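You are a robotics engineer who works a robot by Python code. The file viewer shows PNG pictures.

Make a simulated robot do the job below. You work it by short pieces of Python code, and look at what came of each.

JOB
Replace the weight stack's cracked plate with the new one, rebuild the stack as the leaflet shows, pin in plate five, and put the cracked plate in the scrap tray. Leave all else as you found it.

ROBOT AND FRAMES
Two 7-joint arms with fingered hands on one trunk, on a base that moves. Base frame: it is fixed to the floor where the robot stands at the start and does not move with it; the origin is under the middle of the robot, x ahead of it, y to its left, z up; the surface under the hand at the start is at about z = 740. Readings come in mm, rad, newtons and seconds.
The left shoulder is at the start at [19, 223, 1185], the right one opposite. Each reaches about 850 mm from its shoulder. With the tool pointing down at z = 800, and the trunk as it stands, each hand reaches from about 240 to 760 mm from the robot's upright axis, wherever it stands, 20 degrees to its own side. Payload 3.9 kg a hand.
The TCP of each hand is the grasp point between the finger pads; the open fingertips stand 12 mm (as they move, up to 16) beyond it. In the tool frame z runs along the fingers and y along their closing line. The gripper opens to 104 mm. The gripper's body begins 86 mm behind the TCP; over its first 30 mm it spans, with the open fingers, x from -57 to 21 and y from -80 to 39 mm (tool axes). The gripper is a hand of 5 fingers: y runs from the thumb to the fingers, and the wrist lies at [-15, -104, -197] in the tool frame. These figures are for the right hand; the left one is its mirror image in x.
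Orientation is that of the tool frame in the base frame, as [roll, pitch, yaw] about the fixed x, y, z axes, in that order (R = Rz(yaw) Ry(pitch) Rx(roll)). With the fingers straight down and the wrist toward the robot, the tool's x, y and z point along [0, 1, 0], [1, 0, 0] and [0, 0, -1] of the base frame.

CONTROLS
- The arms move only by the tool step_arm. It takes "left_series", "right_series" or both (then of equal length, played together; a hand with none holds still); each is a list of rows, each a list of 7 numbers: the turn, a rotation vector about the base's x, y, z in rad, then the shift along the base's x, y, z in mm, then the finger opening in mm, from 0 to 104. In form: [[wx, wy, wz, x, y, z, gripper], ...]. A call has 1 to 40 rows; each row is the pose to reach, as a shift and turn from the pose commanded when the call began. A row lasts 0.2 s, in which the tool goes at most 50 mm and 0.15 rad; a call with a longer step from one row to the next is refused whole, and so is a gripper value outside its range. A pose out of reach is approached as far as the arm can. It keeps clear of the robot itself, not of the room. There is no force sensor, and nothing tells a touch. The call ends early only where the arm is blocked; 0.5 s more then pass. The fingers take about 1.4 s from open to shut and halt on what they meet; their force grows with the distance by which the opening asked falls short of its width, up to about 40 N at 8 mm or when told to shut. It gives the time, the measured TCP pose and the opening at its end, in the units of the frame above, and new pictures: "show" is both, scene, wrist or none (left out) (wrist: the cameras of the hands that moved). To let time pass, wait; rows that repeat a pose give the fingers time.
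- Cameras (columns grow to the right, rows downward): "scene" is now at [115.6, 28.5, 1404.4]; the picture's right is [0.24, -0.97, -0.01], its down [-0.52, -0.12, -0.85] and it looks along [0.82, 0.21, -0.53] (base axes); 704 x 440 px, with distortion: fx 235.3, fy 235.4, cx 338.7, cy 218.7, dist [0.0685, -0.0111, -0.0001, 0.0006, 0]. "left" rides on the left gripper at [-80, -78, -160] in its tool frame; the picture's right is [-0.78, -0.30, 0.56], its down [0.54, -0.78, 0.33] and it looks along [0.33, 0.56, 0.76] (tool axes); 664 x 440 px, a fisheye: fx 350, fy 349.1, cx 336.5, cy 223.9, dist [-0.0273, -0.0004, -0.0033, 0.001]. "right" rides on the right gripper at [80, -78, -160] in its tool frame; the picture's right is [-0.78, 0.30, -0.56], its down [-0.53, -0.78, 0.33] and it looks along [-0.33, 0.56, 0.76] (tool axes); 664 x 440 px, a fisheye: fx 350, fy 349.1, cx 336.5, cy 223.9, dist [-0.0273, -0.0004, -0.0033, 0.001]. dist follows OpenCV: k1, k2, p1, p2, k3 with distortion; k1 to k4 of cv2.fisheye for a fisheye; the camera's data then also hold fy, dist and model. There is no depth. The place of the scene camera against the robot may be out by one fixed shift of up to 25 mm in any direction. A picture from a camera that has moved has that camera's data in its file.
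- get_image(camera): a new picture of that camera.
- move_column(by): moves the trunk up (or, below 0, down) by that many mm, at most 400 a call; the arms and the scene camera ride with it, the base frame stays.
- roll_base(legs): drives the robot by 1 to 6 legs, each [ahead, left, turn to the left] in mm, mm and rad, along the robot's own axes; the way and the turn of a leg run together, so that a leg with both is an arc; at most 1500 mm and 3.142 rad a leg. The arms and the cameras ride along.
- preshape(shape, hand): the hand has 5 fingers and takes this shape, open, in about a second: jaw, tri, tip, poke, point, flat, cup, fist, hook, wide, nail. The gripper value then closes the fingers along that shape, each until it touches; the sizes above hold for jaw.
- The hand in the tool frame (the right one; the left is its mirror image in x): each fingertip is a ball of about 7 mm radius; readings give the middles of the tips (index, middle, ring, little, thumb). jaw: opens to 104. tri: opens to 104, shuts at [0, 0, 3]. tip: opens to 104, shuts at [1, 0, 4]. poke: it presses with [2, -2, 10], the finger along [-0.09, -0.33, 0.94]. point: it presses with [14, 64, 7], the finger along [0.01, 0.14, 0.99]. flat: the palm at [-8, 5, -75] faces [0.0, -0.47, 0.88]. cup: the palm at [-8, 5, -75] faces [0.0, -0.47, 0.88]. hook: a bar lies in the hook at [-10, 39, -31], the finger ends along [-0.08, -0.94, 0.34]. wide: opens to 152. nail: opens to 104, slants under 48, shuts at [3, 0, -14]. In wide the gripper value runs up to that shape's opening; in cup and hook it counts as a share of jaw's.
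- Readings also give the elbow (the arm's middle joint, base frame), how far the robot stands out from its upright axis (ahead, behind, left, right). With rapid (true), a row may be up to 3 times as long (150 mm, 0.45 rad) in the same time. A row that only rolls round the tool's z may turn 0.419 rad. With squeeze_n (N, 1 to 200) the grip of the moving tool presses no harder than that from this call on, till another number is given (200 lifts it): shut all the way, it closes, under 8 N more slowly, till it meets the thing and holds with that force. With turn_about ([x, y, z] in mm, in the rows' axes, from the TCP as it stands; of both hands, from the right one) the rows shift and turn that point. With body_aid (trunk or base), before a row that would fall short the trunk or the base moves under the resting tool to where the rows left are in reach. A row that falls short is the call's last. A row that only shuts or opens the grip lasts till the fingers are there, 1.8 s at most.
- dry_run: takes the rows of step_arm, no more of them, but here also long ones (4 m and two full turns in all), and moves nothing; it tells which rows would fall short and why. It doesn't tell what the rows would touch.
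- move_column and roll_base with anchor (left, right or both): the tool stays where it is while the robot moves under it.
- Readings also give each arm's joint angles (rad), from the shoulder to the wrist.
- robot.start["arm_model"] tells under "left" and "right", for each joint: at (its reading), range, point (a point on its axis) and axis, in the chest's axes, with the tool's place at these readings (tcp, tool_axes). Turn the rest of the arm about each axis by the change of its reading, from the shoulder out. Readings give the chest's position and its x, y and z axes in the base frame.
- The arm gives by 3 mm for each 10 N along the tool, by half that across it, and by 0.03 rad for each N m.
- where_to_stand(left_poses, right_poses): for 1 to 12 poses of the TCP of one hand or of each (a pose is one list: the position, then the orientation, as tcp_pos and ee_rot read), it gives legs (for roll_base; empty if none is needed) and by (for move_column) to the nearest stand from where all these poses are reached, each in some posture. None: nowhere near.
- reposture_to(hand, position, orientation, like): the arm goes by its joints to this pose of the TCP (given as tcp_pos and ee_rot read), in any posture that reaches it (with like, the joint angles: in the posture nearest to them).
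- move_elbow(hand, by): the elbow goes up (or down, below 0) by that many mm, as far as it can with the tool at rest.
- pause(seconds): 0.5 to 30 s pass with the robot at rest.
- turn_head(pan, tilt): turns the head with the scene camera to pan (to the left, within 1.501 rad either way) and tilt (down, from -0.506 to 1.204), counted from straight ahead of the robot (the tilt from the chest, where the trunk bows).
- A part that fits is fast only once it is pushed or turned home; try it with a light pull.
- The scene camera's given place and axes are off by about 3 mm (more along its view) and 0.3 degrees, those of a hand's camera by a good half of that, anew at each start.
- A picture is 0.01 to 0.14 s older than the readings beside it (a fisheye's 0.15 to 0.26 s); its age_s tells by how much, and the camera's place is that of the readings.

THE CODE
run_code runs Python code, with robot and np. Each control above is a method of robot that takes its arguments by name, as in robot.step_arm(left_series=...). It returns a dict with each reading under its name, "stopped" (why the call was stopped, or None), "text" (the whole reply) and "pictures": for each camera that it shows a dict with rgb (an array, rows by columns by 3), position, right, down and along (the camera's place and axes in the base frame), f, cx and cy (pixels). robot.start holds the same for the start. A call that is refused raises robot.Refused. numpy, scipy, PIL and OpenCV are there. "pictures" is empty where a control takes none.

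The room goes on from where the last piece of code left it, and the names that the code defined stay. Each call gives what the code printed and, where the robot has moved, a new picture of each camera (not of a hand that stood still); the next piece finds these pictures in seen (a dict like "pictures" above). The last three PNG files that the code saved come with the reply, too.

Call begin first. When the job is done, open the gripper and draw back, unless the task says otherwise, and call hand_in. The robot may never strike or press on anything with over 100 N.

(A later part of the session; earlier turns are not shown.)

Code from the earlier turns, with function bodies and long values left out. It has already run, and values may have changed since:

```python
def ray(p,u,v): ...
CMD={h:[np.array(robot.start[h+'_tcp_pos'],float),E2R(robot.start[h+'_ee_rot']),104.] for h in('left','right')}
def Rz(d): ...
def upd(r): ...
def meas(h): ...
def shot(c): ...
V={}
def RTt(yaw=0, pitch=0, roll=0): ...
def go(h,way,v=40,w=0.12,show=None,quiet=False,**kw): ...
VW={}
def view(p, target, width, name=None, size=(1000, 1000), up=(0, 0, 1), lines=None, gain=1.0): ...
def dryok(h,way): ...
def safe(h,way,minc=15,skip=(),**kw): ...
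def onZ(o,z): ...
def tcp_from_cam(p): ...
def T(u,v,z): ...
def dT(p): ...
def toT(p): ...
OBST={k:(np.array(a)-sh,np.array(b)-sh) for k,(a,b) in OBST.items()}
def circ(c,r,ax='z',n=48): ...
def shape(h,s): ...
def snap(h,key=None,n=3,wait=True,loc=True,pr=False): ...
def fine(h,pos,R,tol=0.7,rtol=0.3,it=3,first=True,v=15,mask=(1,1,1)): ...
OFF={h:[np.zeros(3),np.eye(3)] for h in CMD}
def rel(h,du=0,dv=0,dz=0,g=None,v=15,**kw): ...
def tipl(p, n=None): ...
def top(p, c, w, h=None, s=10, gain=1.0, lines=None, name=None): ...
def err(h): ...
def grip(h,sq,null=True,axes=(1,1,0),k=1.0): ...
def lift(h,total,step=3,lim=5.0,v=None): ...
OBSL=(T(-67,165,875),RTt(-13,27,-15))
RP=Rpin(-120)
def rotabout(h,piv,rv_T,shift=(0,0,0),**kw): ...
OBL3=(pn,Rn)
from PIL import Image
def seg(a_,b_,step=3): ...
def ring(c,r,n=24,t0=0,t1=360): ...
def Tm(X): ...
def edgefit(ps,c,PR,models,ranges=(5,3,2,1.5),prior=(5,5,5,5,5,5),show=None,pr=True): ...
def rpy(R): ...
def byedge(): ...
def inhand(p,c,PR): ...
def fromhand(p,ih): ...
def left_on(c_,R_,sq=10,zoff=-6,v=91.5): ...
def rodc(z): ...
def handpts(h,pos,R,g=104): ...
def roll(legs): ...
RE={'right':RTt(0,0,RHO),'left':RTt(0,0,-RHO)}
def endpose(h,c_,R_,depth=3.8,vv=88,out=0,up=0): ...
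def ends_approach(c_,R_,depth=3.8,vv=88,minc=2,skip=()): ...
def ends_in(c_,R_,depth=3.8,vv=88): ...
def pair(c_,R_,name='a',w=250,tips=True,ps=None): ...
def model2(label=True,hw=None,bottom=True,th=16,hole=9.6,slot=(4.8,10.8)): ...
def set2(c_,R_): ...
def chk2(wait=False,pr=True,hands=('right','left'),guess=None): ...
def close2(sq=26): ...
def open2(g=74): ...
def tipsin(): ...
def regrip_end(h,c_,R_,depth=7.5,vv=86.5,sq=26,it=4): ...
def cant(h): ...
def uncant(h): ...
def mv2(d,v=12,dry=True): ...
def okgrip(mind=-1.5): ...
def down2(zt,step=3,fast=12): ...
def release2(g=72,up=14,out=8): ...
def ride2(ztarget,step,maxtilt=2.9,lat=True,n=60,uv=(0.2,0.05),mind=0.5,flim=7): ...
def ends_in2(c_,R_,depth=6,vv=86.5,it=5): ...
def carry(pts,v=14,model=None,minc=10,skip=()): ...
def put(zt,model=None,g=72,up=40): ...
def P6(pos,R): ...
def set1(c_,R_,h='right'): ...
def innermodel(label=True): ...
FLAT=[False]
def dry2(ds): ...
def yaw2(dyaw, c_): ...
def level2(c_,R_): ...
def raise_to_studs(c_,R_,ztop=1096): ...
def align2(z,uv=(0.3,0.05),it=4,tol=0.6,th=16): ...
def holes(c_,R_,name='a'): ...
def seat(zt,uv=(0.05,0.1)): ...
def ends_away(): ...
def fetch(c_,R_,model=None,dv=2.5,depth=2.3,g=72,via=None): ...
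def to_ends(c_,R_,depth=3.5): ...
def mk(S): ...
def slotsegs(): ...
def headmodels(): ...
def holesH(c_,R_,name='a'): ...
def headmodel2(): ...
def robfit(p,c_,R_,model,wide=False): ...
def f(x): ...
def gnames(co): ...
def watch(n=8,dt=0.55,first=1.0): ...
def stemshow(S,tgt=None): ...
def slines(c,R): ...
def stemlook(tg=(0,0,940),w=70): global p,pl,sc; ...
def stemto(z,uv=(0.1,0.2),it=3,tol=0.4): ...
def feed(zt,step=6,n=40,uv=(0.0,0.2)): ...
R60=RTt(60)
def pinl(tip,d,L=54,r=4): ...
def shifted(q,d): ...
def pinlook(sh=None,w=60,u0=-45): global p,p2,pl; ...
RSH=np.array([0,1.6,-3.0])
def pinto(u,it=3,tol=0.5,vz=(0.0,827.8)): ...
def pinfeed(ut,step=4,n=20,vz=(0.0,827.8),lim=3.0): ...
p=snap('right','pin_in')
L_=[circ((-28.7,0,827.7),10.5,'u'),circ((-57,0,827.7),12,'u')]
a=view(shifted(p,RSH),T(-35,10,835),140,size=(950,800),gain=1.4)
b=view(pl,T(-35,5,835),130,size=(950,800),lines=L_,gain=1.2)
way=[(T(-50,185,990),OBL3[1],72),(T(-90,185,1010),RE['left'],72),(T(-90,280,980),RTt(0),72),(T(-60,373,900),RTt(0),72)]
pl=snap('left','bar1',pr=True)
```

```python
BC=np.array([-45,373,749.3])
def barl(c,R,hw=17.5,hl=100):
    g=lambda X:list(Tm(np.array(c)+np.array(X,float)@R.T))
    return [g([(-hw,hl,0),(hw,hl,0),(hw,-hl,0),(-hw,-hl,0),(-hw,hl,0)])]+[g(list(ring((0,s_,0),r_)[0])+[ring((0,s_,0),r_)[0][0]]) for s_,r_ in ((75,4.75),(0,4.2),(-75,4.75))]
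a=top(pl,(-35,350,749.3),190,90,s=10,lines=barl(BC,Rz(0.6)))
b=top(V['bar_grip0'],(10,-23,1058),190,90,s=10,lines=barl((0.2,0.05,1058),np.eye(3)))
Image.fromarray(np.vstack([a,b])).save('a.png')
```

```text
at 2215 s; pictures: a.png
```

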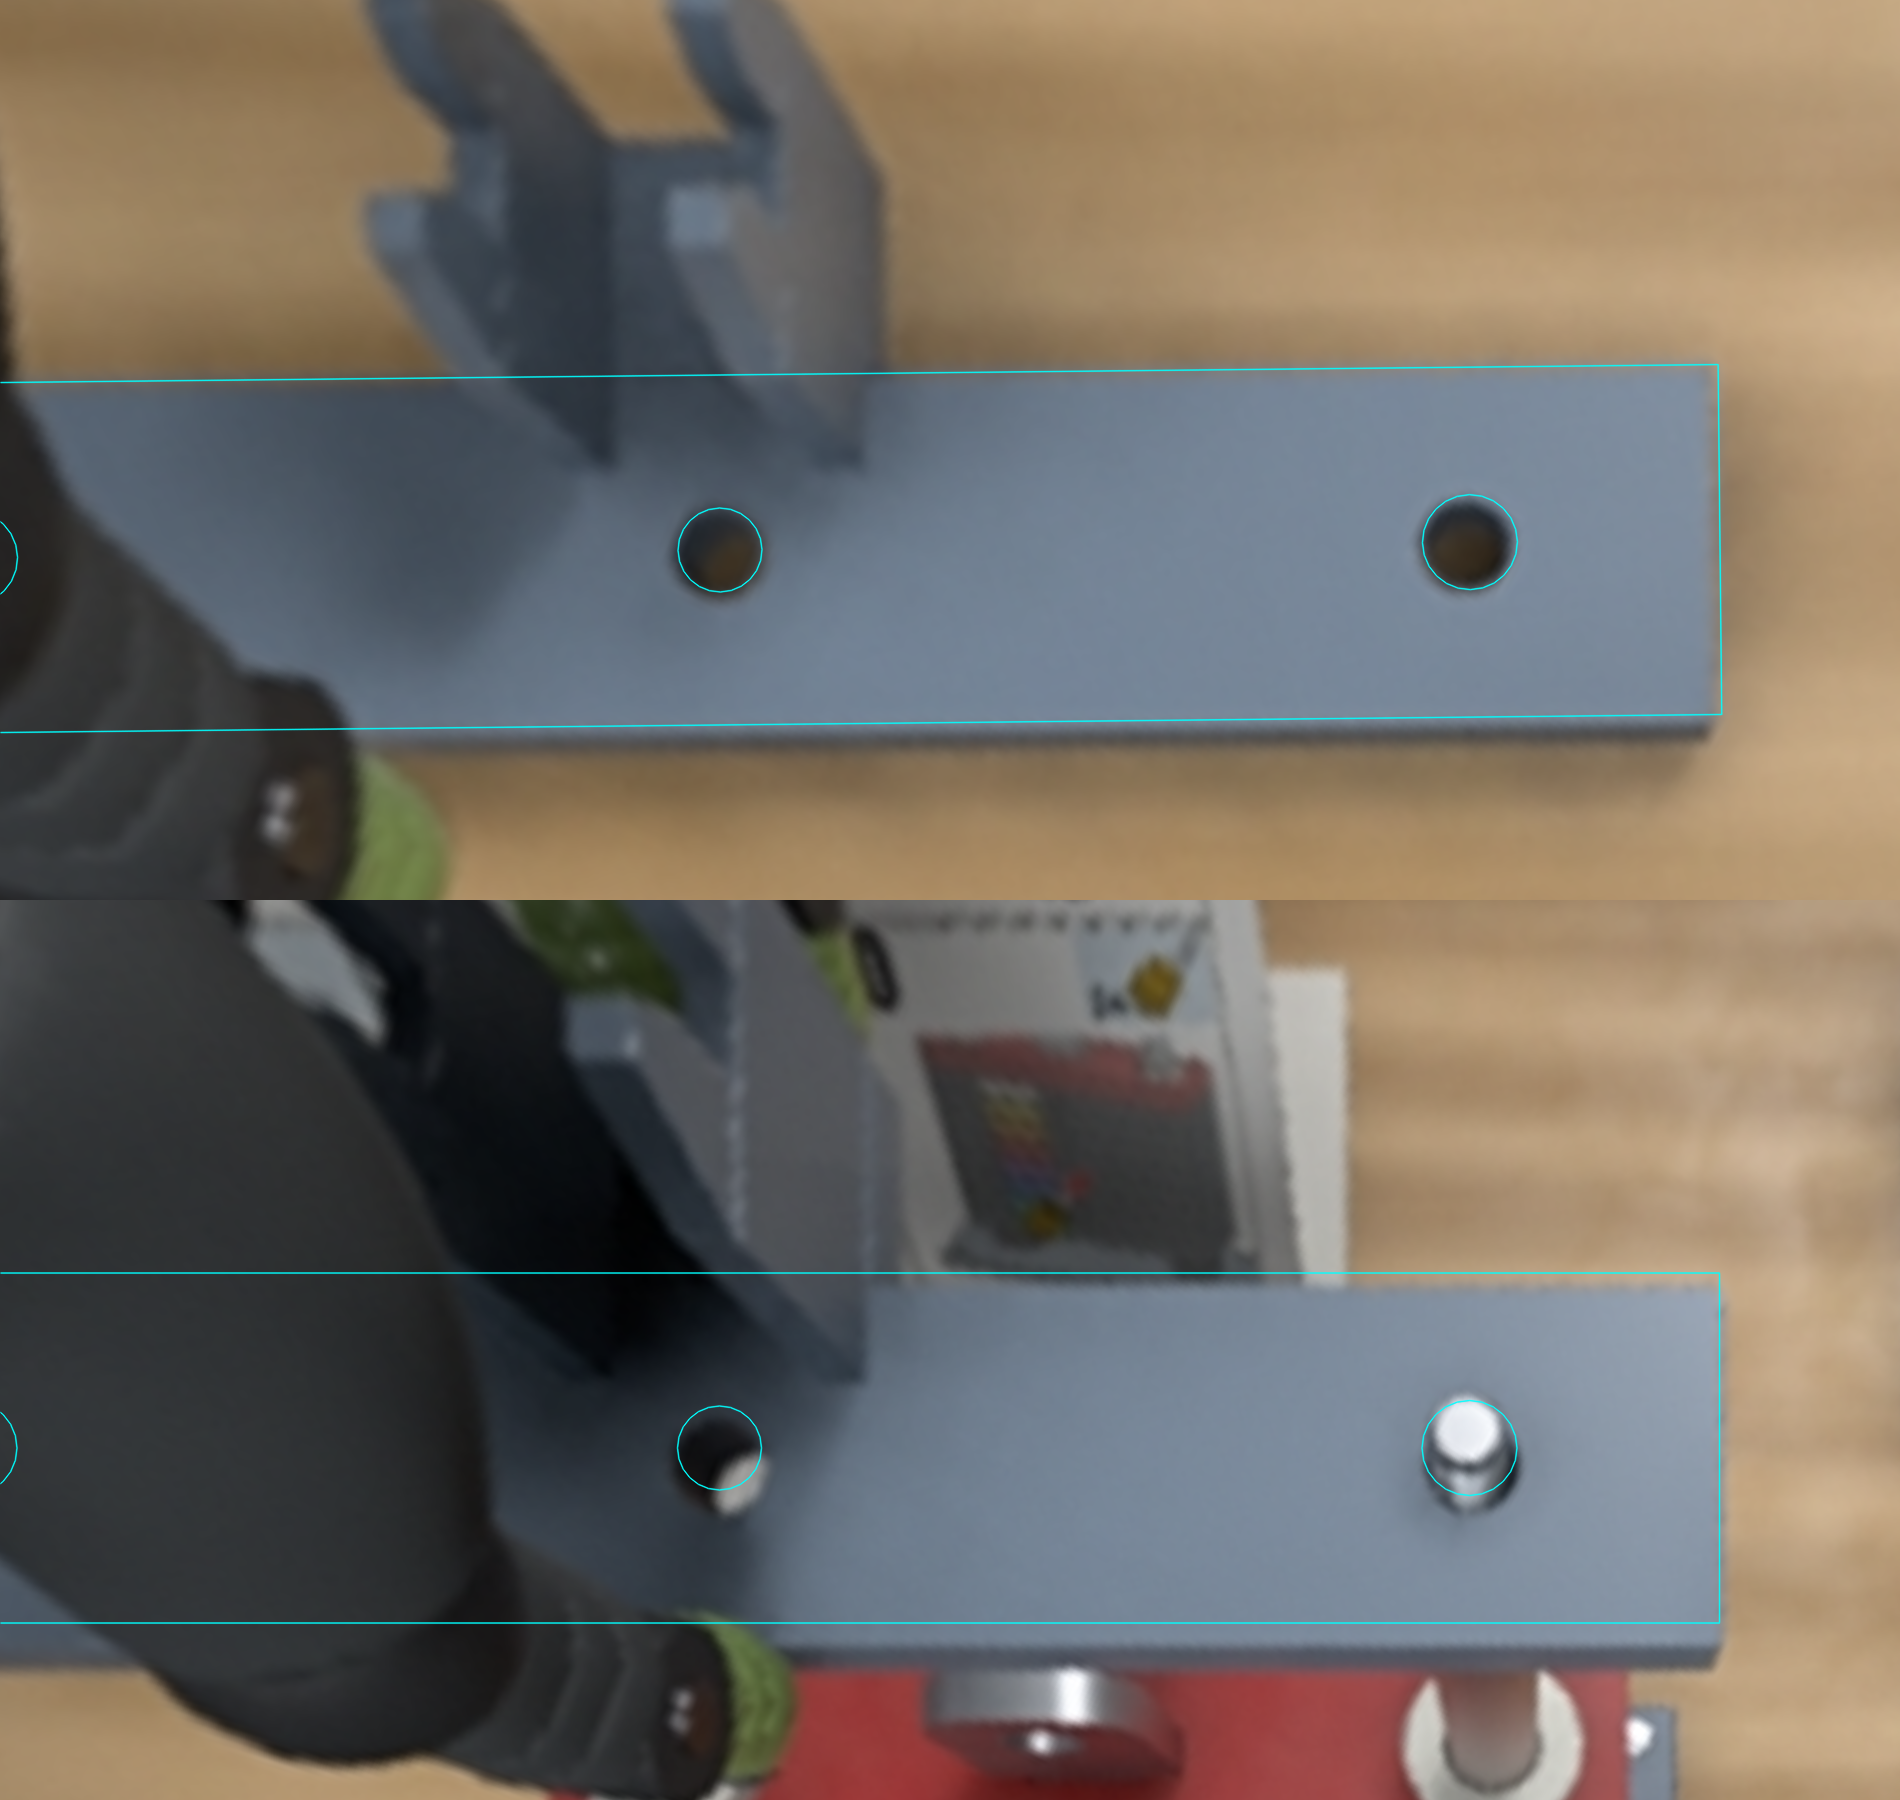

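```python
BM=mk([seg((-18,-96,0),(-18,-16,0)),seg((18,-96,0),(18,-24,0)),seg((-15,-99.8,0),(15,-99.8,0),2),ring((0,-75,0),4.75,16),ring((0,0,0),4.75,16)])
def barl(c,R,hw=18,hl=99.8):
    g=lambda X:list(Tm(np.array(c)+np.array(X,float)@R.T))
    return [g([(-hw,hl,0),(hw,hl,0),(hw,-hl,0),(-hw,-hl,0),(-hw,hl,0)])]+[g(list(ring((0,s_,0),r_)[0])+[ring((0,s_,0),r_)[0][0]]) for s_,r_ in ((75,4.75),(0,4.75),(-75,4.75))]
bc,bR=edgefit(pl,BC,Rz(0.6),BM,prior=(5,5,0.02,0.02,0.02,5));byedge()
tg=bc+bR@[11.5,0,0];Rb=RTt(rpy(bR)[2])
fine('left',T(tg[0],tg[1],775),Rb,v=15,it=2)
fine('left',T(tg[0],tg[1],752),Rb,v=6,it=2,tol=0.6)
pl=snap('left','bar2',pr=True);print(pl['tips'])
c2,R2=edgefit(pl,bc,bR,BM);byedge();print('tcp in bar',R2.T@(toT(tcp_from_cam(pl)[0])-c2))
q=V['bar_inhand'];c3,R3=edgefit(q,toT(q['ep'])-[12.5,0,3],np.eye(3),BM);print('old tcp in bar',R3.T@(toT(tcp_from_cam(q)[0])-c3),q['tips'])
```

```text
fit n 97 mad 0.1 c [-45.37 373.35 749.3 ] rpy [0.   0.   0.56]
  by edge [(0, -0.06, 26), (1, 0.07, 24), (2, 0.02, 15), (3, 0.59, 16), (4, 0.62, 16)]
 fine left feat 27 err [-1.41  2.89 -0.86] rot [-0.12 -0.17 -0.12]
 fine left feat 30 err [-0.04 -0.76  0.9 ] rot [-0.14 -0.12 -0.11]
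 fine left feat 28 err [-0.45  1.07 -0.39] rot [ 0.34 -0.1   0.38]
 fine left feat 17 err [-1.6   0.78 -0.23] rot [ 0.37 -0.21  0.35]
 fine left feat 17 err [-0.32 -0.3  -0.18] rot [-0.17  0.43 -0.12]
 fine left feat 18 err [ 1.55 -0.94  0.7 ] rot [-0.23 -0.06 -0.08]
 snap left feat 18 cam [-32.61 372.29 752.27] read [-32.03 373.1  753.2 ] cmd [-31.   371.24 752.31]
[[ -7.9  48.8   3.4]
 [  9.   50.    4.3]
 [ 25.1  -7.2 -55. ]
 [ 36.5  -7.8 -61.8]
 [  0.3 -51.6   2.2]]
 fit n 97 mad 0.1 c [-45.05 373.28 748.14] rpy [-0.47  0.28  0.5 ]
  by edge [(0, 0.02, 26), (1, -0.04, 24), (2, -0.02, 15), (3, 0.55, 16), (4, 0.49, 16)]
tcp in bar [12.41 -1.13  4.18]
 fit n 97 mad 0.15 c [  -1.07   -0.   1104.12] rpy [ 1.14 -0.41 -0.32]
old tcp in bar [14.12  0.05  2.12] [[ -8.1  33.    4.1]
 [  9.1  33.5   3.6]
 [ 25.3  -4.8 -66. ]
 [ 36.9  -5.9 -71.6]
 [  1.  -33.8   3.5]]
at 2223 s; pictures: scene, left
```

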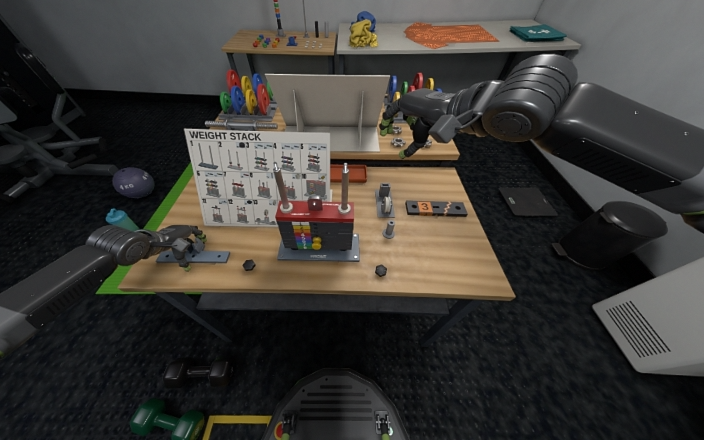

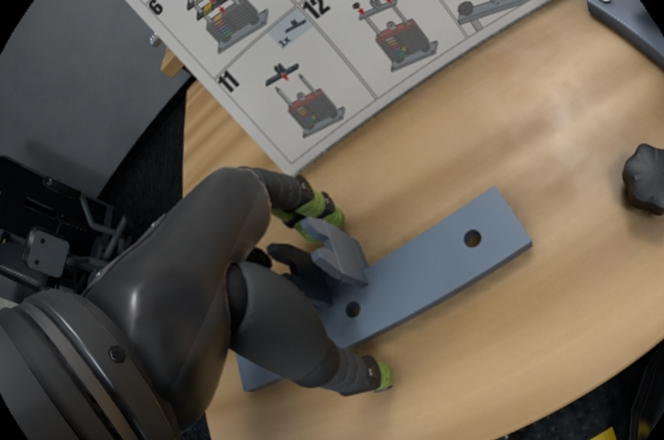

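```python
rel('left',-0.3,0.8,-2.0,v=2,quiet=True)
def barchk(guess=None,pr=True,wait=True):
    global BIH,pl
    pl=snap('left',n=1,wait=wait);g=guess or fromhand(pl,BIH)
    F=FLAT[0];FLAT[0]=False;sc_,c,R=robfit(pl,g[0],g[1],BM);FLAT[0]=F
    if sc_>0.4: BIH=inhand(pl,c,R)
    if pr: print('bar',c.round(1),rpy(R).round(2),'tcp in bar',(R.T@(toT(tcp_from_cam(pl)[0])-c)).round(1),'sc',round(sc_,2),'nf',pl['nf'],'e',err('left')[0].round(1),pl['tips'][[0,1,4]].tolist())
    return c,R
BM=mk([seg((-18,-96,0),(-18,-16,0)),seg((18,-96,0),(18,-24,0)),seg((-15,-99.8,0),(15,-99.8,0),2),ring((0,-75,0),5.0,16),ring((0,0,0),5.0,16)])
c_,R_=barchk((c2,R2));byedge()
grip('left',40)
c_,R_=barchk()
lift('left',15,step=5)
c_,R_=barchk()
```

```text
bar [-44.8 373.4 747.6] [-0.41 -0.24  0.45] tcp in bar [11.5 -0.2  3.6] sc 0.71 nf 17 e [-3.   2.2  1.4] [[-7.9, 48.8, 3.4], [9.0, 50.0, 4.3], [0.3, -51.6, 2.2]]
  by edge [(0, 0.03, 26), (1, -0.04, 24), (2, -0.0, 15), (3, 1.07, 16), (4, 0.96, 14)]
grip 49.2 defl [-1.12 -2.41  0.6 ] [-0.    0.18 -0.  ] [[-8.2, 37.3, 4.3], [9.8, 37.4, 2.7], [24.9, -6.5, -58.6], [35.5, -7.7, -65.3], [0.3, -31.3, 3.6]]
  after null [ 0.41 -0.03  0.5 ] [0.11 0.18 0.11]
bar [-44.6 372.1 747.4] [-0.06 -0.75  0.32] tcp in bar [10.3 -0.1  3.7] sc 0.72 nf 18 e [-2.7  2.3  1.9] [[-8.5, 36.8, 4.3], [8.9, 36.9, 3.1], [0.3, -31.3, 3.6]]
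[[1.4, -0.5, -4.4], [1.4, -1.6, -3.2], [0.6, -0.9, -1.3]]
bar [-44.5 370.6 759.9] [ 0.82 -1.72  0.65] tcp in bar [10.7  0.4  3.9] sc 0.76 nf 26 e [-2.4  1.4  0.1] [[-8.5, 36.8, 4.3], [7.5, 36.8, 3.8], [0.3, -31.3, 3.6]]
at 2232 s; pictures: scene, left
```

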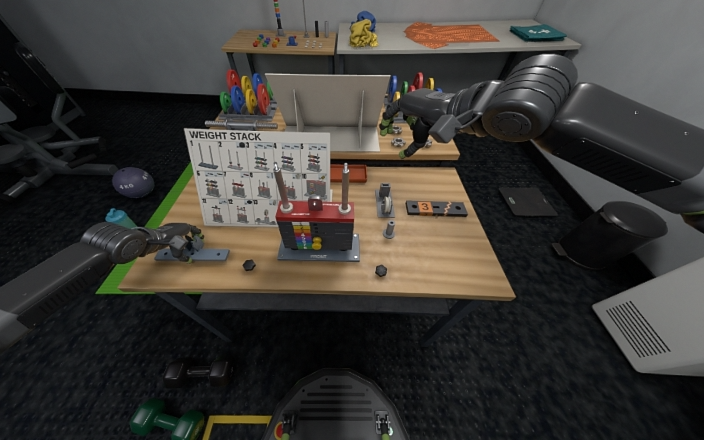

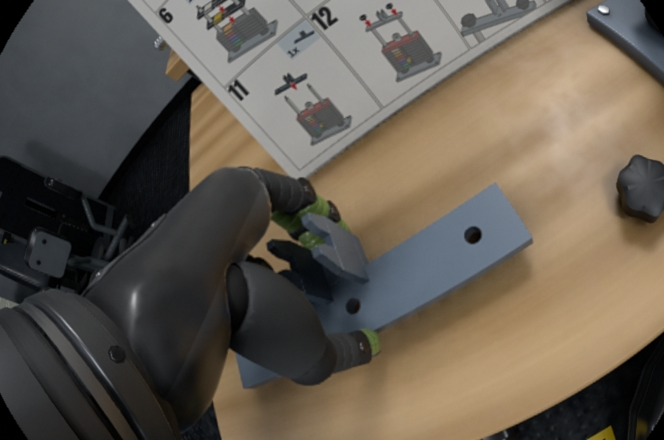

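```python
BM=mk([seg((-18,-96,0),(-18,-16,0)),seg((18,-96,0),(18,-24,0)),seg((-15,-99.8,0),(15,-99.8,0),2),ring((0,-75,0),4.45,16),ring((0,0,0),4.45,16)])
c_,R_=barchk();byedge()
q=V['bar_inhand'];c3,R3=edgefit(q,toT(q['ep'])-[12.5,0,3],np.eye(3),BM);print('old tcp in bar',R3.T@(toT(tcp_from_cam(q)[0])-c3))
for d in (8,-8,8,-8):
    rel('left',0,d,d/2,v=10,quiet=True);c_,R_=barchk()
sc=shot('scene')
Image.fromarray(np.hstack([view(pl,T(*(c_+[-10,0,0])),70,size=(640,640))['out'],view(q,T(*(c3+[-10,0,0])),70,size=(640,640))['out'],view(sc,T(*c_),130,size=(640,640))['out']])).save('a.png')
```

```text
bar [-44.8 370.9 760.7] [-0.27  0.08  0.28] tcp in bar [10.9 -0.   3.4] sc 1.0 nf 26 e [-2.4  1.3 -0. ] [[-8.5, 36.8, 4.3], [7.5, 36.8, 3.8], [0.3, -31.3, 3.6]]
  by edge [(0, 0.04, 26), (1, 0.01, 24), (2, -0.04, 15), (3, 0.11, 16), (4, 0.1, 16)]
 fit n 97 mad 0.12 c [  -1.14   -0.02 1104.27] rpy [ 1.31 -0.56 -0.26]
old tcp in bar [14.19  0.06  1.92]
bar [-45.3 378.9 765.3] [-0.21 -0.2   0.31] tcp in bar [10.9  0.1  3.4] sc 0.99 nf 24 e [-2.   1.2 -0.4] [[-8.5, 36.8, 4.3], [7.5, 36.8, 3.8], [0.3, -31.3, 3.6]]
bar [-44.4 371.8 760.4] [-0.45  0.04  0.23] tcp in bar [10.8  0.1  3.6] sc 1.0 nf 25 e [-1.9  3.6 -1.1] [[-8.5, 36.8, 4.3], [7.5, 36.8, 3.8], [0.3, -31.3, 3.6]]
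bar [-44.9 377.8 764.2] [-0.11 -0.21  0.96] tcp in bar [10.9  0.4  3.5] sc 1.0 nf 22 e [-2.8  1.6 -0.6] [[-8.5, 36.8, 4.3], [7.4, 36.2, 4.3], [-1.3, -31.7, 3.3]]
bar [-44.9 369.7 760.5] [-0.53 -0.07  2.39] tcp in bar [11.1  1.1  3.7] sc 1.0 nf 26 e [-2.8  1.6 -0. ] [[-8.5, 36.8, 4.3], [7.8, 37.1, 4.2], [-1.8, -30.9, 2.5]]
at 2237 s; pictures: scene, a.png
```

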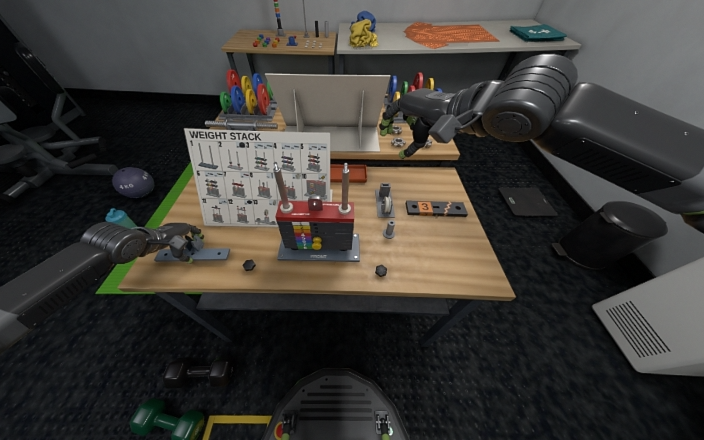

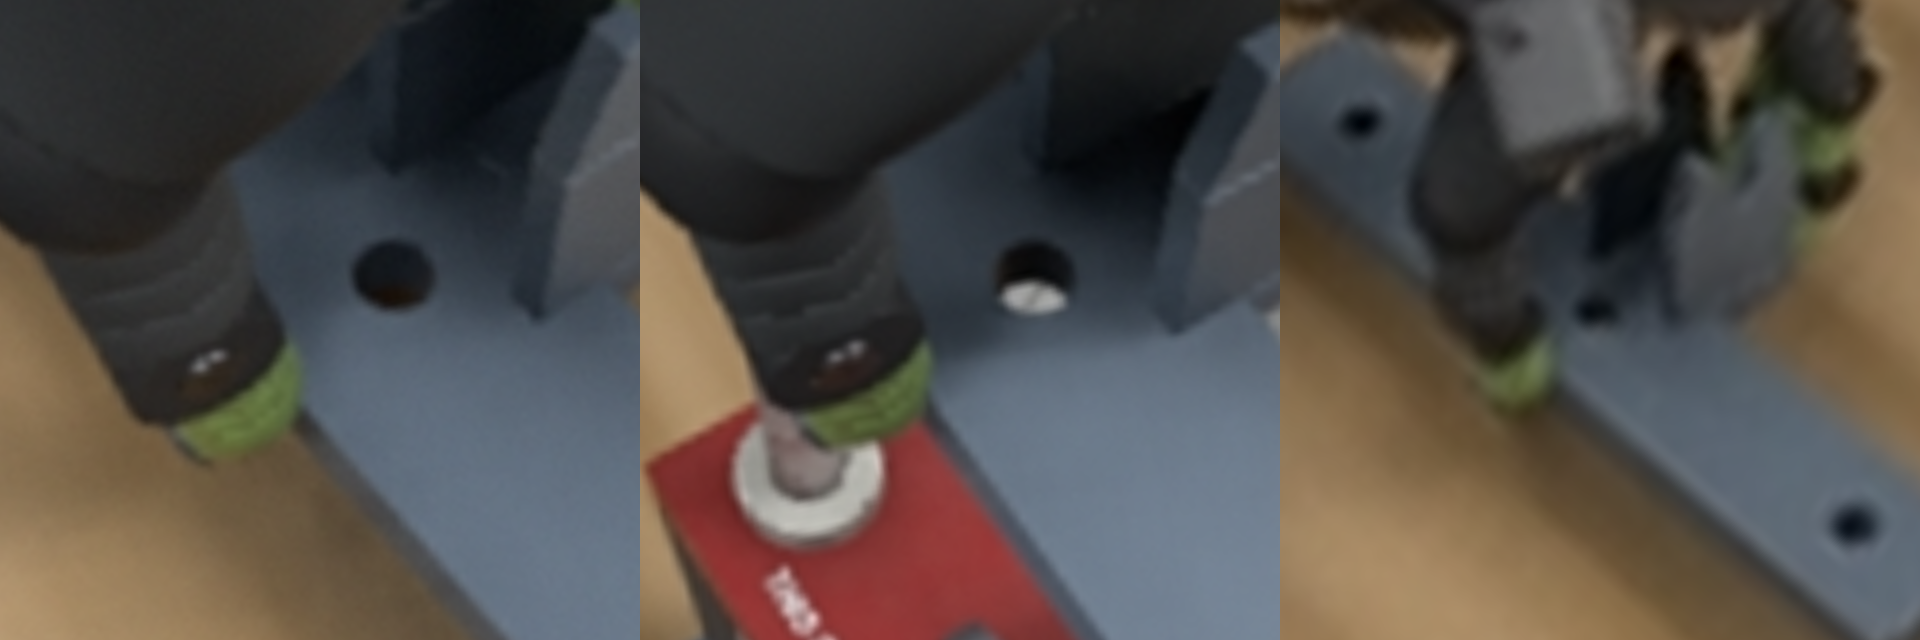

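```python
rel('left',dz=-9,v=5,quiet=True);c_,R_=barchk()
rel('left',dz=-4,v=2,quiet=True);c_,R_=barchk()
upd(robot.step_arm(left_series=[[0.]*7],squeeze_n=6));upd(robot.pause(seconds=0.6))
go('left',[(None,None,70)],quiet=True);c_,R_=barchk()
print(toT(meas('left')[0]),toT(CMD['left'][0]))
```

```text
bar [-45.  369.5 751.8] [-0.14 -0.37  1.23] tcp in bar [11.1  0.4  3.6] sc 1.0 nf 19 e [-3.2  1.2  0.1] [[-8.5, 36.8, 4.3], [7.8, 37.1, 4.2], [-0.6, -31.2, 3.0]]
bar [-45.7 371.9 748.4] [-0.42 -0.32 -2.17] tcp in bar [11.2 -1.3  3.5] sc 1.0 nf 18 e [-1.5  0.1  1.2] [[-9.0, 35.6, 4.4], [7.8, 37.1, 4.2], [3.2, -30.7, 3.3]]
bar [-46.3 370.3 747.8] [-0.6   0.22  0.4 ] tcp in bar [12.   0.1  4.3] sc 1.0 nf 18 e [-2.8  0.6  0.6] [[-9.0, 42.0, 4.3], [8.2, 42.7, 4.4], [0.2, -43.6, 3.2]]
[-35.21 370.24 752.9 ] [-32.42 369.63 752.31]
at 2244 s; pictures: scene, left
```

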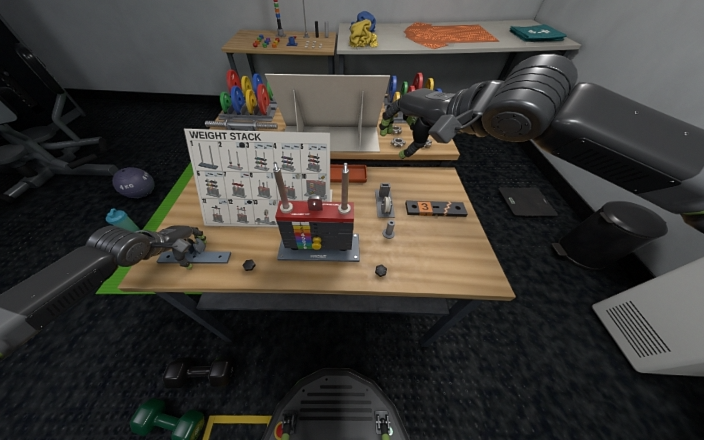

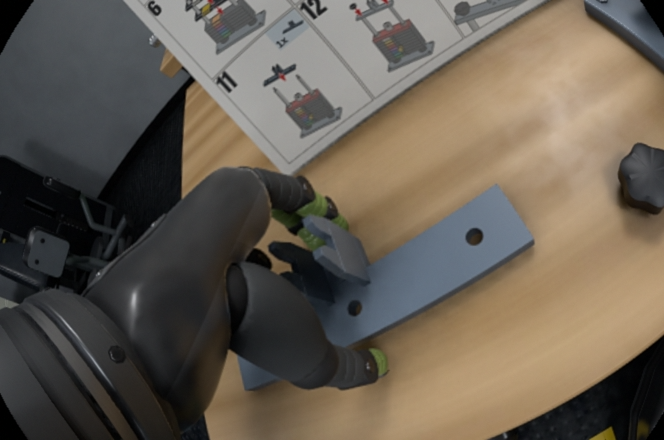

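```python
rotabout('left',toT(CMD['left'][0]),[0,-1.3,0],quiet=True)
for i in range(4):
    rel('left',dz=-1.5,v=1.5,quiet=True);c_,R_=barchk()
    tp,tR=tcp_from_cam(pl);print('   tips z in bar',[round((R_.T@(toT(tp+tR@t)-c_))[2],1) for t in pl['tips'][[0,1,4]]])
    if err('left')[0][2]>2.5: break
```

```text
bar [-46.4 370.4 748.2] [-0.22 -0.03  0.47] tcp in bar [12.6  0.3  3.3] sc 1.0 nf 19 e [-0.8  0.8  2.5] [[-9.0, 42.0, 4.3], [8.2, 42.7, 4.4], [0.2, -43.6, 3.2]]
   tips z in bar [np.float64(-0.3), np.float64(-0.4), np.float64(-0.7)]
bar [-46.4 370.4 748.1] [-0.26  0.03  0.47] tcp in bar [12.4  0.4  3. ] sc 1.0 nf 18 e [-1.   1.1  3.5] [[-9.0, 42.0, 4.3], [8.2, 42.7, 4.4], [-0.2, -42.9, 2.0]]
   tips z in bar [np.float64(-0.5), np.float64(-0.5), np.float64(0.2)]
at 2247 s; pictures: scene, left
```

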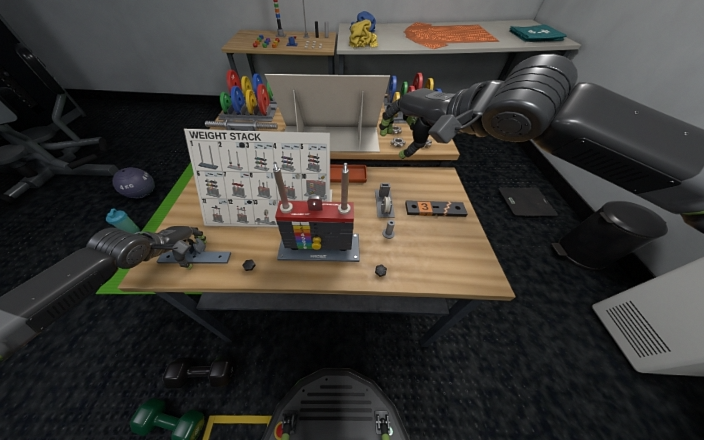

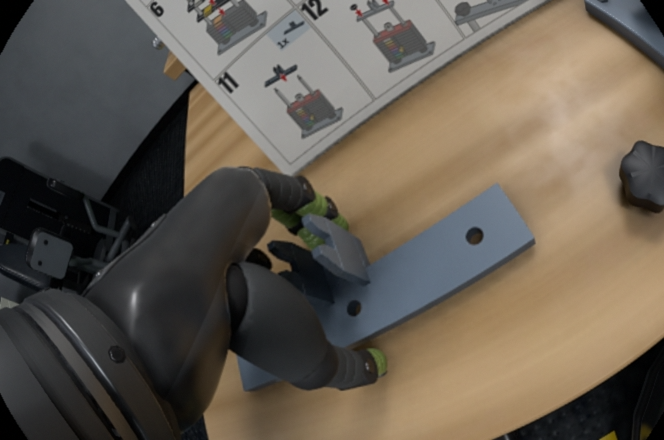

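```python
rel('left',-0.8,0,1.5,v=1.5,quiet=True)
grip('left',24)
c_,R_=barchk()
lift('left',15,step=5,lim=6)
c_,R_=barchk()
for d in (10,-10,10,-10,10,-10):
    rel('left',0,d,d/2,v=10,quiet=True);c_,R_=barchk()
```

```text
grip 57.0 defl [-0.73 -1.13  0.6 ] [-0.    0.11  0.  ] [[-9.3, 36.9, 4.1], [9.2, 38.5, 2.5], [24.9, -6.8, -56.1], [37.4, -8.3, -62.4], [0.0, -34.1, 2.8]]
  after null [ 0.15 -0.28  0.8 ] [0.11 0.   0.11]
bar [-46.5 370.1 748. ] [-0.25 -0.08  0.5 ] tcp in bar [12.   0.6  3.5] sc 1.0 nf 18 e [-0.9  2.6  2.3] [[-8.6, 36.4, 3.9], [8.6, 35.3, 3.9], [-0.5, -33.1, 3.4]]
[[-0.6, -1.3, -5.2], [-1.7, -1.1, -3.9], [0.4, -2.1, -1.1]]
bar [-47.2 367.8 759.9] [ 0.41 -0.8   1.87] tcp in bar [12.3  1.9  4.4] sc 1.0 nf 28 e [-0.7  1.   0.4] [[-8.6, 36.4, 3.9], [8.6, 35.3, 3.9], [-1.9, -32.8, 3.0]]
bar [-46.8 377.6 765.7] [ 0.5  -0.57  0.84] tcp in bar [12.3  1.3  4.3] sc 1.0 nf 26 e [-0.9  1.   0.6] [[-8.6, 36.4, 3.9], [8.6, 35.3, 3.9], [0.4, -33.1, 2.7]]
bar [-45.7 370.3 764. ] [-2.35 13.84 -2.83] tcp in bar [10.5 -0.5  8.4] sc 0.22 nf 30 e [0.1 0.4 3.9] [[-7.3, 15.5, 1.0], [9.2, 19.4, 0.6], [-3.3, 3.2, -6.2]]
bar [-55.5 362.6 792.8] [31.56 -7.52 12.35] tcp in bar [ 20.9  -2.7 -25.7] sc 0.34 nf 26 e [-1.   1.3  2.8] [[-8.8, 9.9, 3.1], [9.6, 4.9, 0.0], [-2.0, 6.9, -4.1]]
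bar [-51.3 369.4 765.4] [-8.38  4.44  1.19] tcp in bar [15.   0.3  3.5] sc 0.34 nf 28 e [-2.6  2.6  2.8] [[-10.0, 8.8, 3.7], [8.7, 4.7, 1.0], [-2.1, 6.8, -2.7]]
bar [-58.1 362.7 789.7] [ 49.15 -11.03  15.49] tcp in bar [ 22.4 -11.1 -21.8] sc 0.34 nf 26 e [-1.4  0.5  2.7] [[-9.6, 9.6, 4.2], [10.5, 1.3, -0.5], [-2.1, 6.8, -2.7]]
bar [-57.2 353.6 787.4] [ 55.6  -13.9   11.89] tcp in bar [ 18.9 -15.9 -24.1] sc 0.37 nf 28 e [-3.3  1.7 -0. ] [[-7.9, 9.2, 4.3], [9.8, 2.1, -0.7], [-2.1, 6.8, -2.7]]
at 2265 s; pictures: scene, left
```

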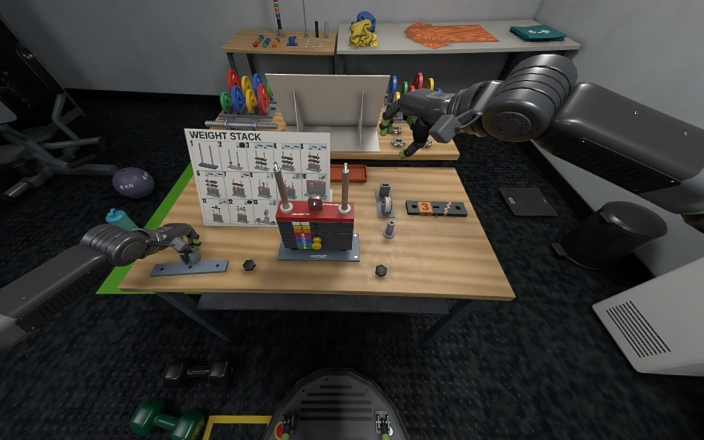

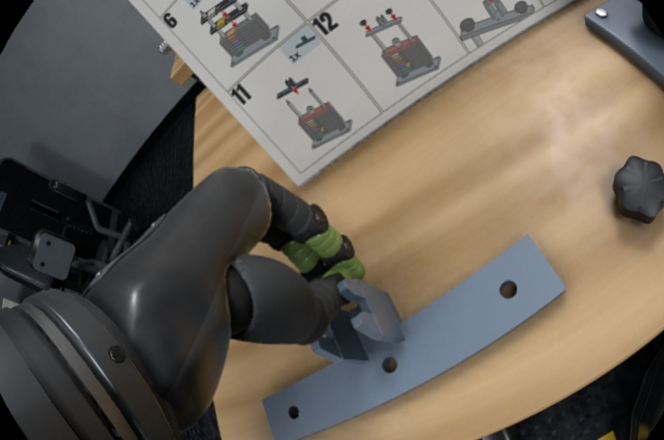

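```python
upd(robot.step_arm(left_series=[[0.]*7],squeeze_n=2))
pl=snap('left','bar3',pr=True);sc=shot('scene');pr_=snap('right',wait=False,pr=True)
g=onZ((pl,390,365),748);g2=onZ((pl,508,289),748);print(g,g2)
yaw=np.degrees(np.arctan2((g2-g)[0],-(g2-g)[1]));print(yaw)
bc,bR=edgefit(pl,g,Rz(yaw),BM,prior=(5,5,5,0.5,0.5,5))
Image.fromarray(np.hstack([view(pl,pl['ep'],100,size=(950,800),lines=tipl(pl),gain=1.4)['out'],view(sc,pl['ep'],140,size=(950,800),gain=1.4)['out']])).save('a.png')
```

```text
snap left feat 28 cam [-35.58 369.17 764.21] read [-37.55 369.05 765.2 ] cmd [-33.95 368.49 765.81]
 snap right feat 99 cam [  30.77 -177.09 1100.18] read [  29.82 -178.58 1100.3 ] cmd [  30. -180. 1100.]
[-83.33 365.61 748.  ] [-76.53 291.86 748.  ]
5.271730221806632
 fit n 97 mad 0.04 c [-82.14 366.6  748.05] rpy [-0.34  0.33  4.69]
at 2266 s; pictures: scene, a.png
```

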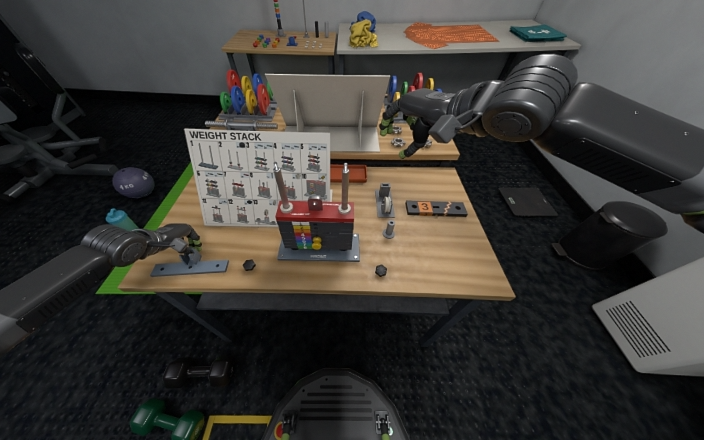

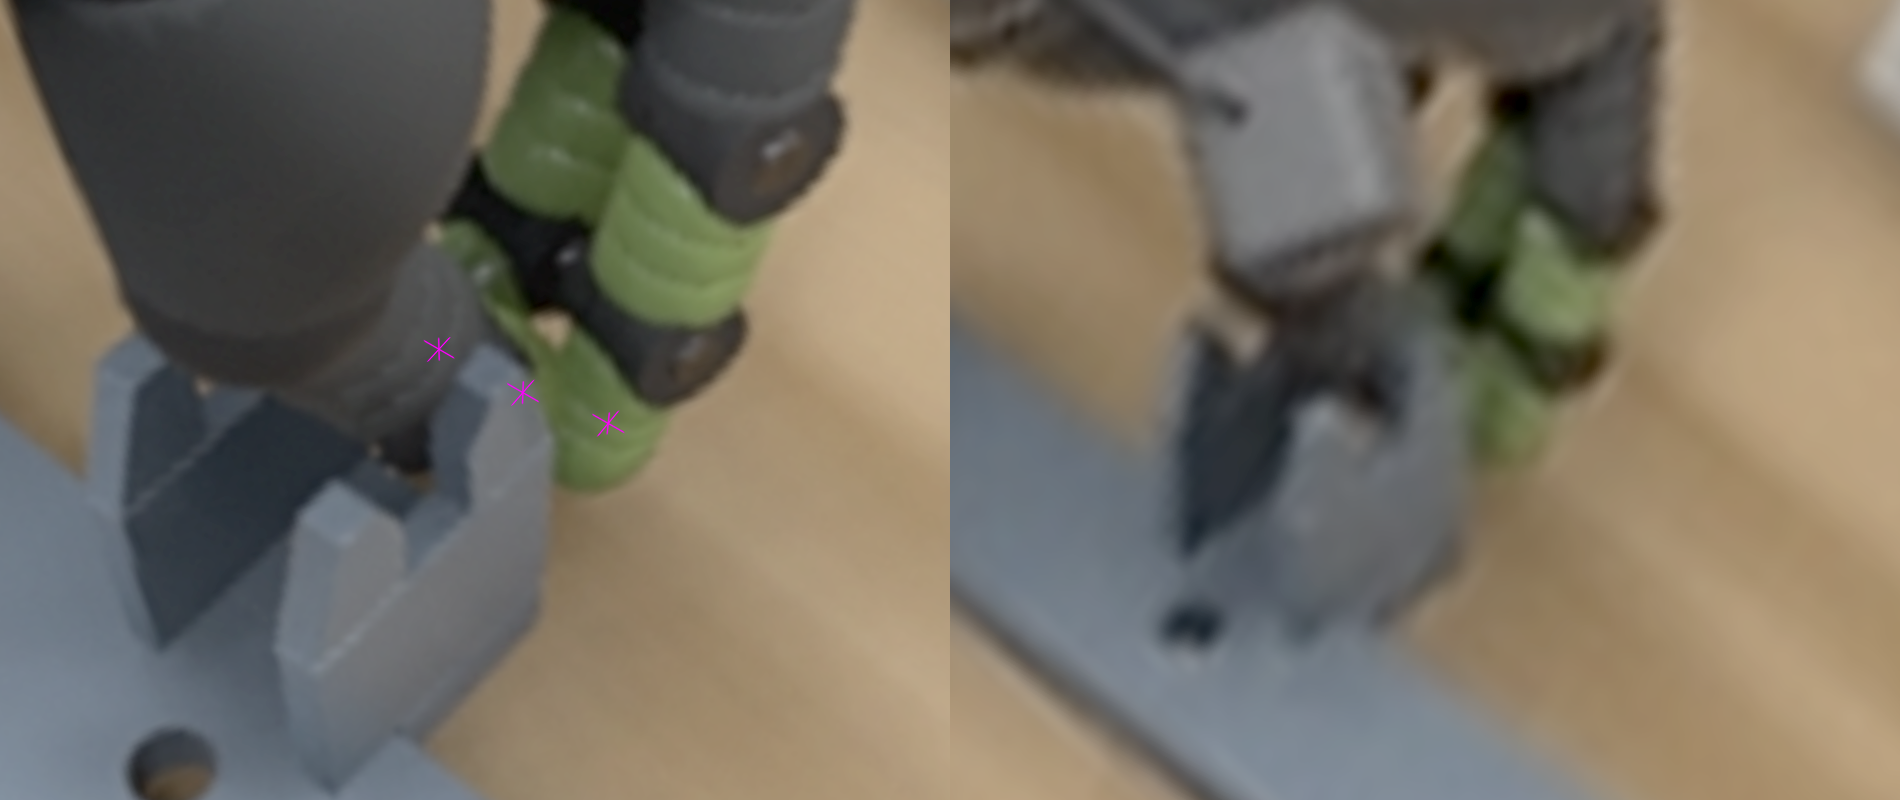

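```python
rel('left',2,0,12,v=3,quiet=True)
pl=snap('left',n=1);bc,bR=edgefit(pl,bc,bR,BM)
rel('left',0,0,30,v=6,quiet=True)
pl=snap('left',n=1);bc,bR=edgefit(pl,bc,bR,BM)
go('left',[(None,None,70)],quiet=True)
go('left',[(T(-60,368,830),RTt(0),70)],v=12,quiet=True)
pl=snap('left','bar4',pr=True);bc,bR=edgefit(pl,bc,bR,BM)
a=view(pl,T(*(bc+[22,0,15])),80,size=(900,900),gain=1.2);VW['va']=a
b=view(V['bar3'],T(*(bc+[22,0,15])),80,size=(900,900),gain=1.2);VW['vb']=b
Image.fromarray(np.hstack([a['out'],b['out']])).save('a.png')
```

```text
fit n 97 mad 0.05 c [-82.14 366.46 748.07] rpy [-0.69  1.41  4.52]
 fit n 97 mad 0.05 c [-82.3  366.41 748.48] rpy [-0.57  1.6   4.59]
 snap left feat 42 cam [-62.42 368.51 829.83] read [-62.89 368.42 831.2 ] cmd [-60. 368. 830.]
 fit n 97 mad 0.07 c [-82.33 366.33 748.36] rpy [-0.69  0.88  4.52]
at 2273 s; pictures: scene, left, a.png
```

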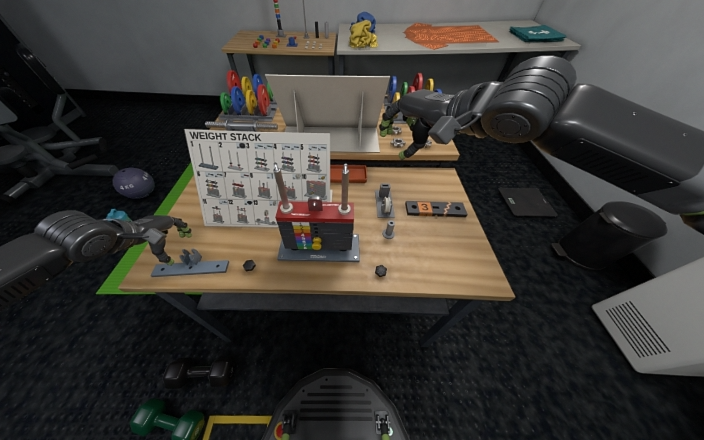

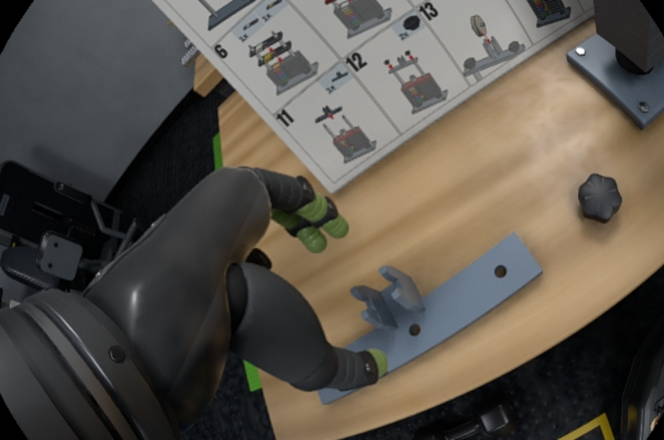

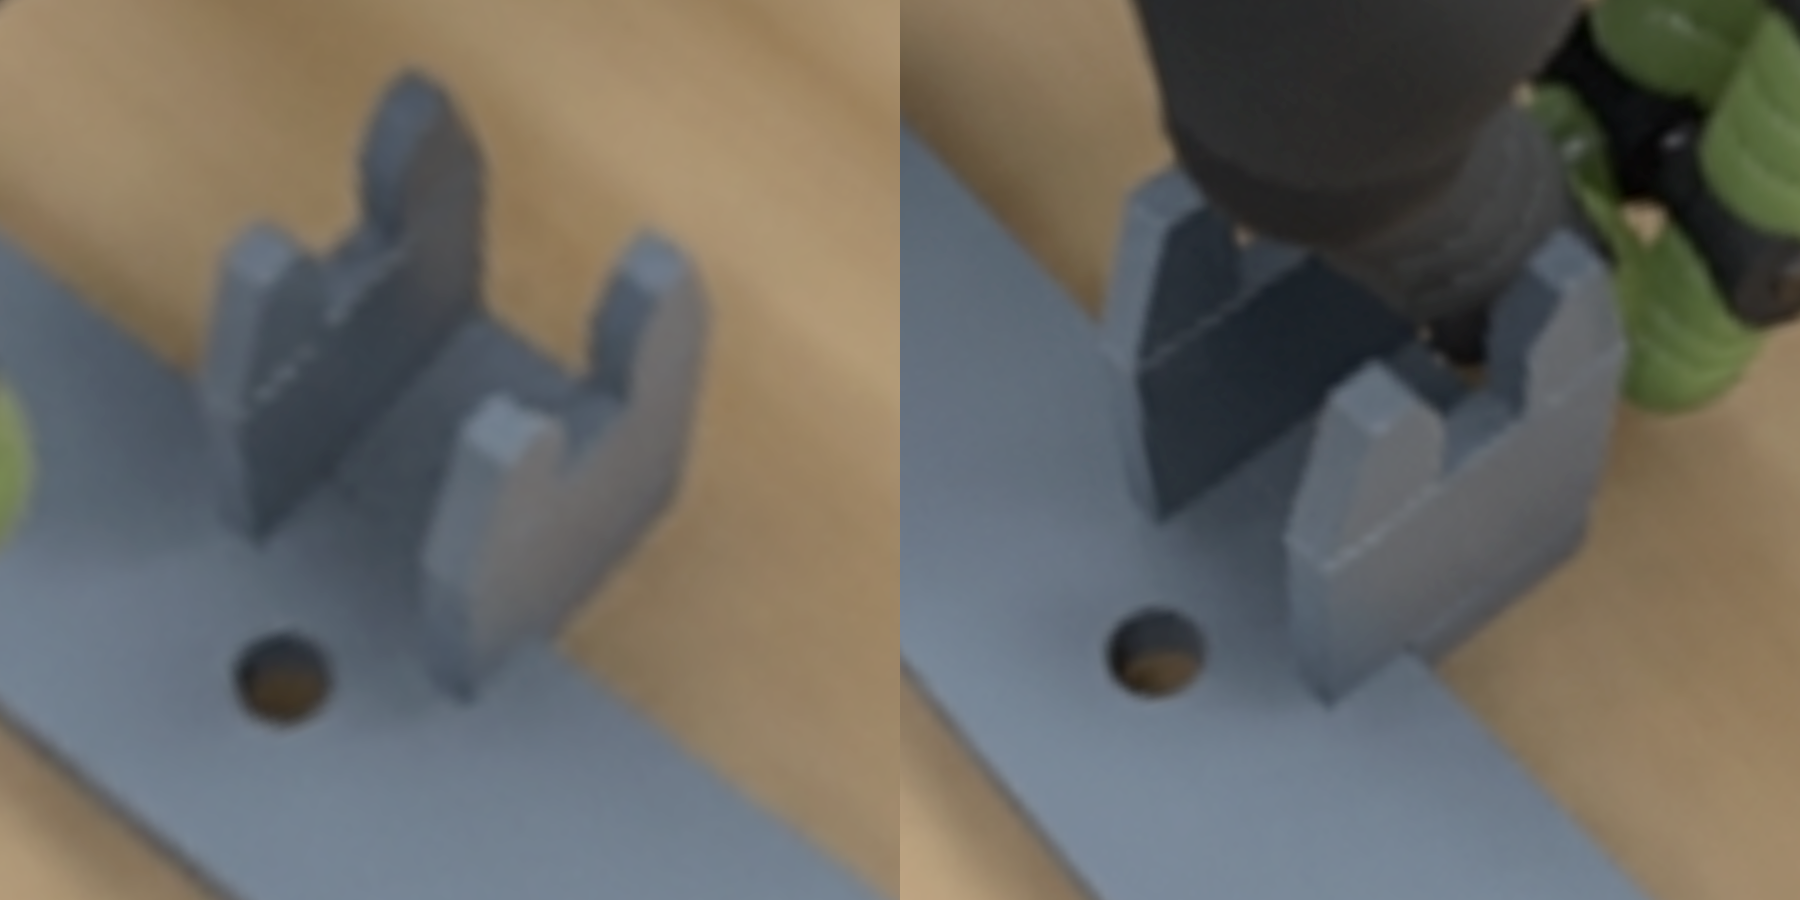

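```python
bc=np.array([-82.2,366.45,748.1]);bR=Rz(4.55)
va,vb=VW['va'],VW['vb']
inb=lambda X:(bR.T@(X-bc)).round(1)
print('outer front bottom',inb(onZ((vb,430,706),748.1)),inb(onZ((va,468,702),748.1)),'left inner',inb(onZ((vb,260,523),748.1)),inb(onZ((va,262,548),748.1)))
def onplane(q,x,y,vb_):
    d=bR.T@dT(ray(q,x,y));c=bR.T@(toT(q['position'])-bc);return (c+d*(vb_-c[1])/d[1]).round(1)
for n,(x,y) in dict(sh=(430,570),top=(478,435),top2=(510,402),slot1=(543,430),slotb1=(540,487),slotb2=(625,420),slot2=(632,345),top3=(665,290),top4=(695,262),bsh=(722,348),bb=(685,542)).items(): print(n,onplane(vb,x,y,-14.7))
```

```text
outer front bottom [  8.8 -14.3   0. ] [  8.9 -14.5   0. ] left inner [ 8.7 10.7  0. ] [ 8.6 10.   0. ]
sh [  8.8 -14.7  27. ]
top [ 13.6 -14.7  42.5]
top2 [ 16.7 -14.7  43.9]
slot1 [ 20.4 -14.7  36.1]
slotb1 [ 20.5 -14.7  27.1]
slotb2 [ 29.9 -14.7  27.7]
slot2 [ 29.5 -14.7  39.1]
top3 [ 32.5 -14.7  43.8]
top4 [ 35.5 -14.7  44.7]
bsh [ 41.  -14.7  27.5]
bb [ 41.3 -14.7  -7.2]
at 2273 s; pictures: none, as the robot has not moved
```

```python
pl=V['bar4']
top(pl,(-115,350,739.5),190,90,s=10,lines=[[T(-142.6,250,739.5),T(-142.6,450,739.5)]],name='a')
print(dryok('left',[(T(-70,367,752),RTt(4.5)),(T(-112,367,752),RTt(0)),(T(-112,367,749),RTt(0,4)),(T(-112,367,900),RTt(0,4)),(T(-112,200,1100),RTt(0,4)),(T(-90,0,1100),RTt(0,4)),(T(12,0,1100),RTt(0,4)),(T(12,0,1058),RTt(0,4))]))
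```

```text
every row is in reach
True
at 2273 s; pictures: scene, a.png
```

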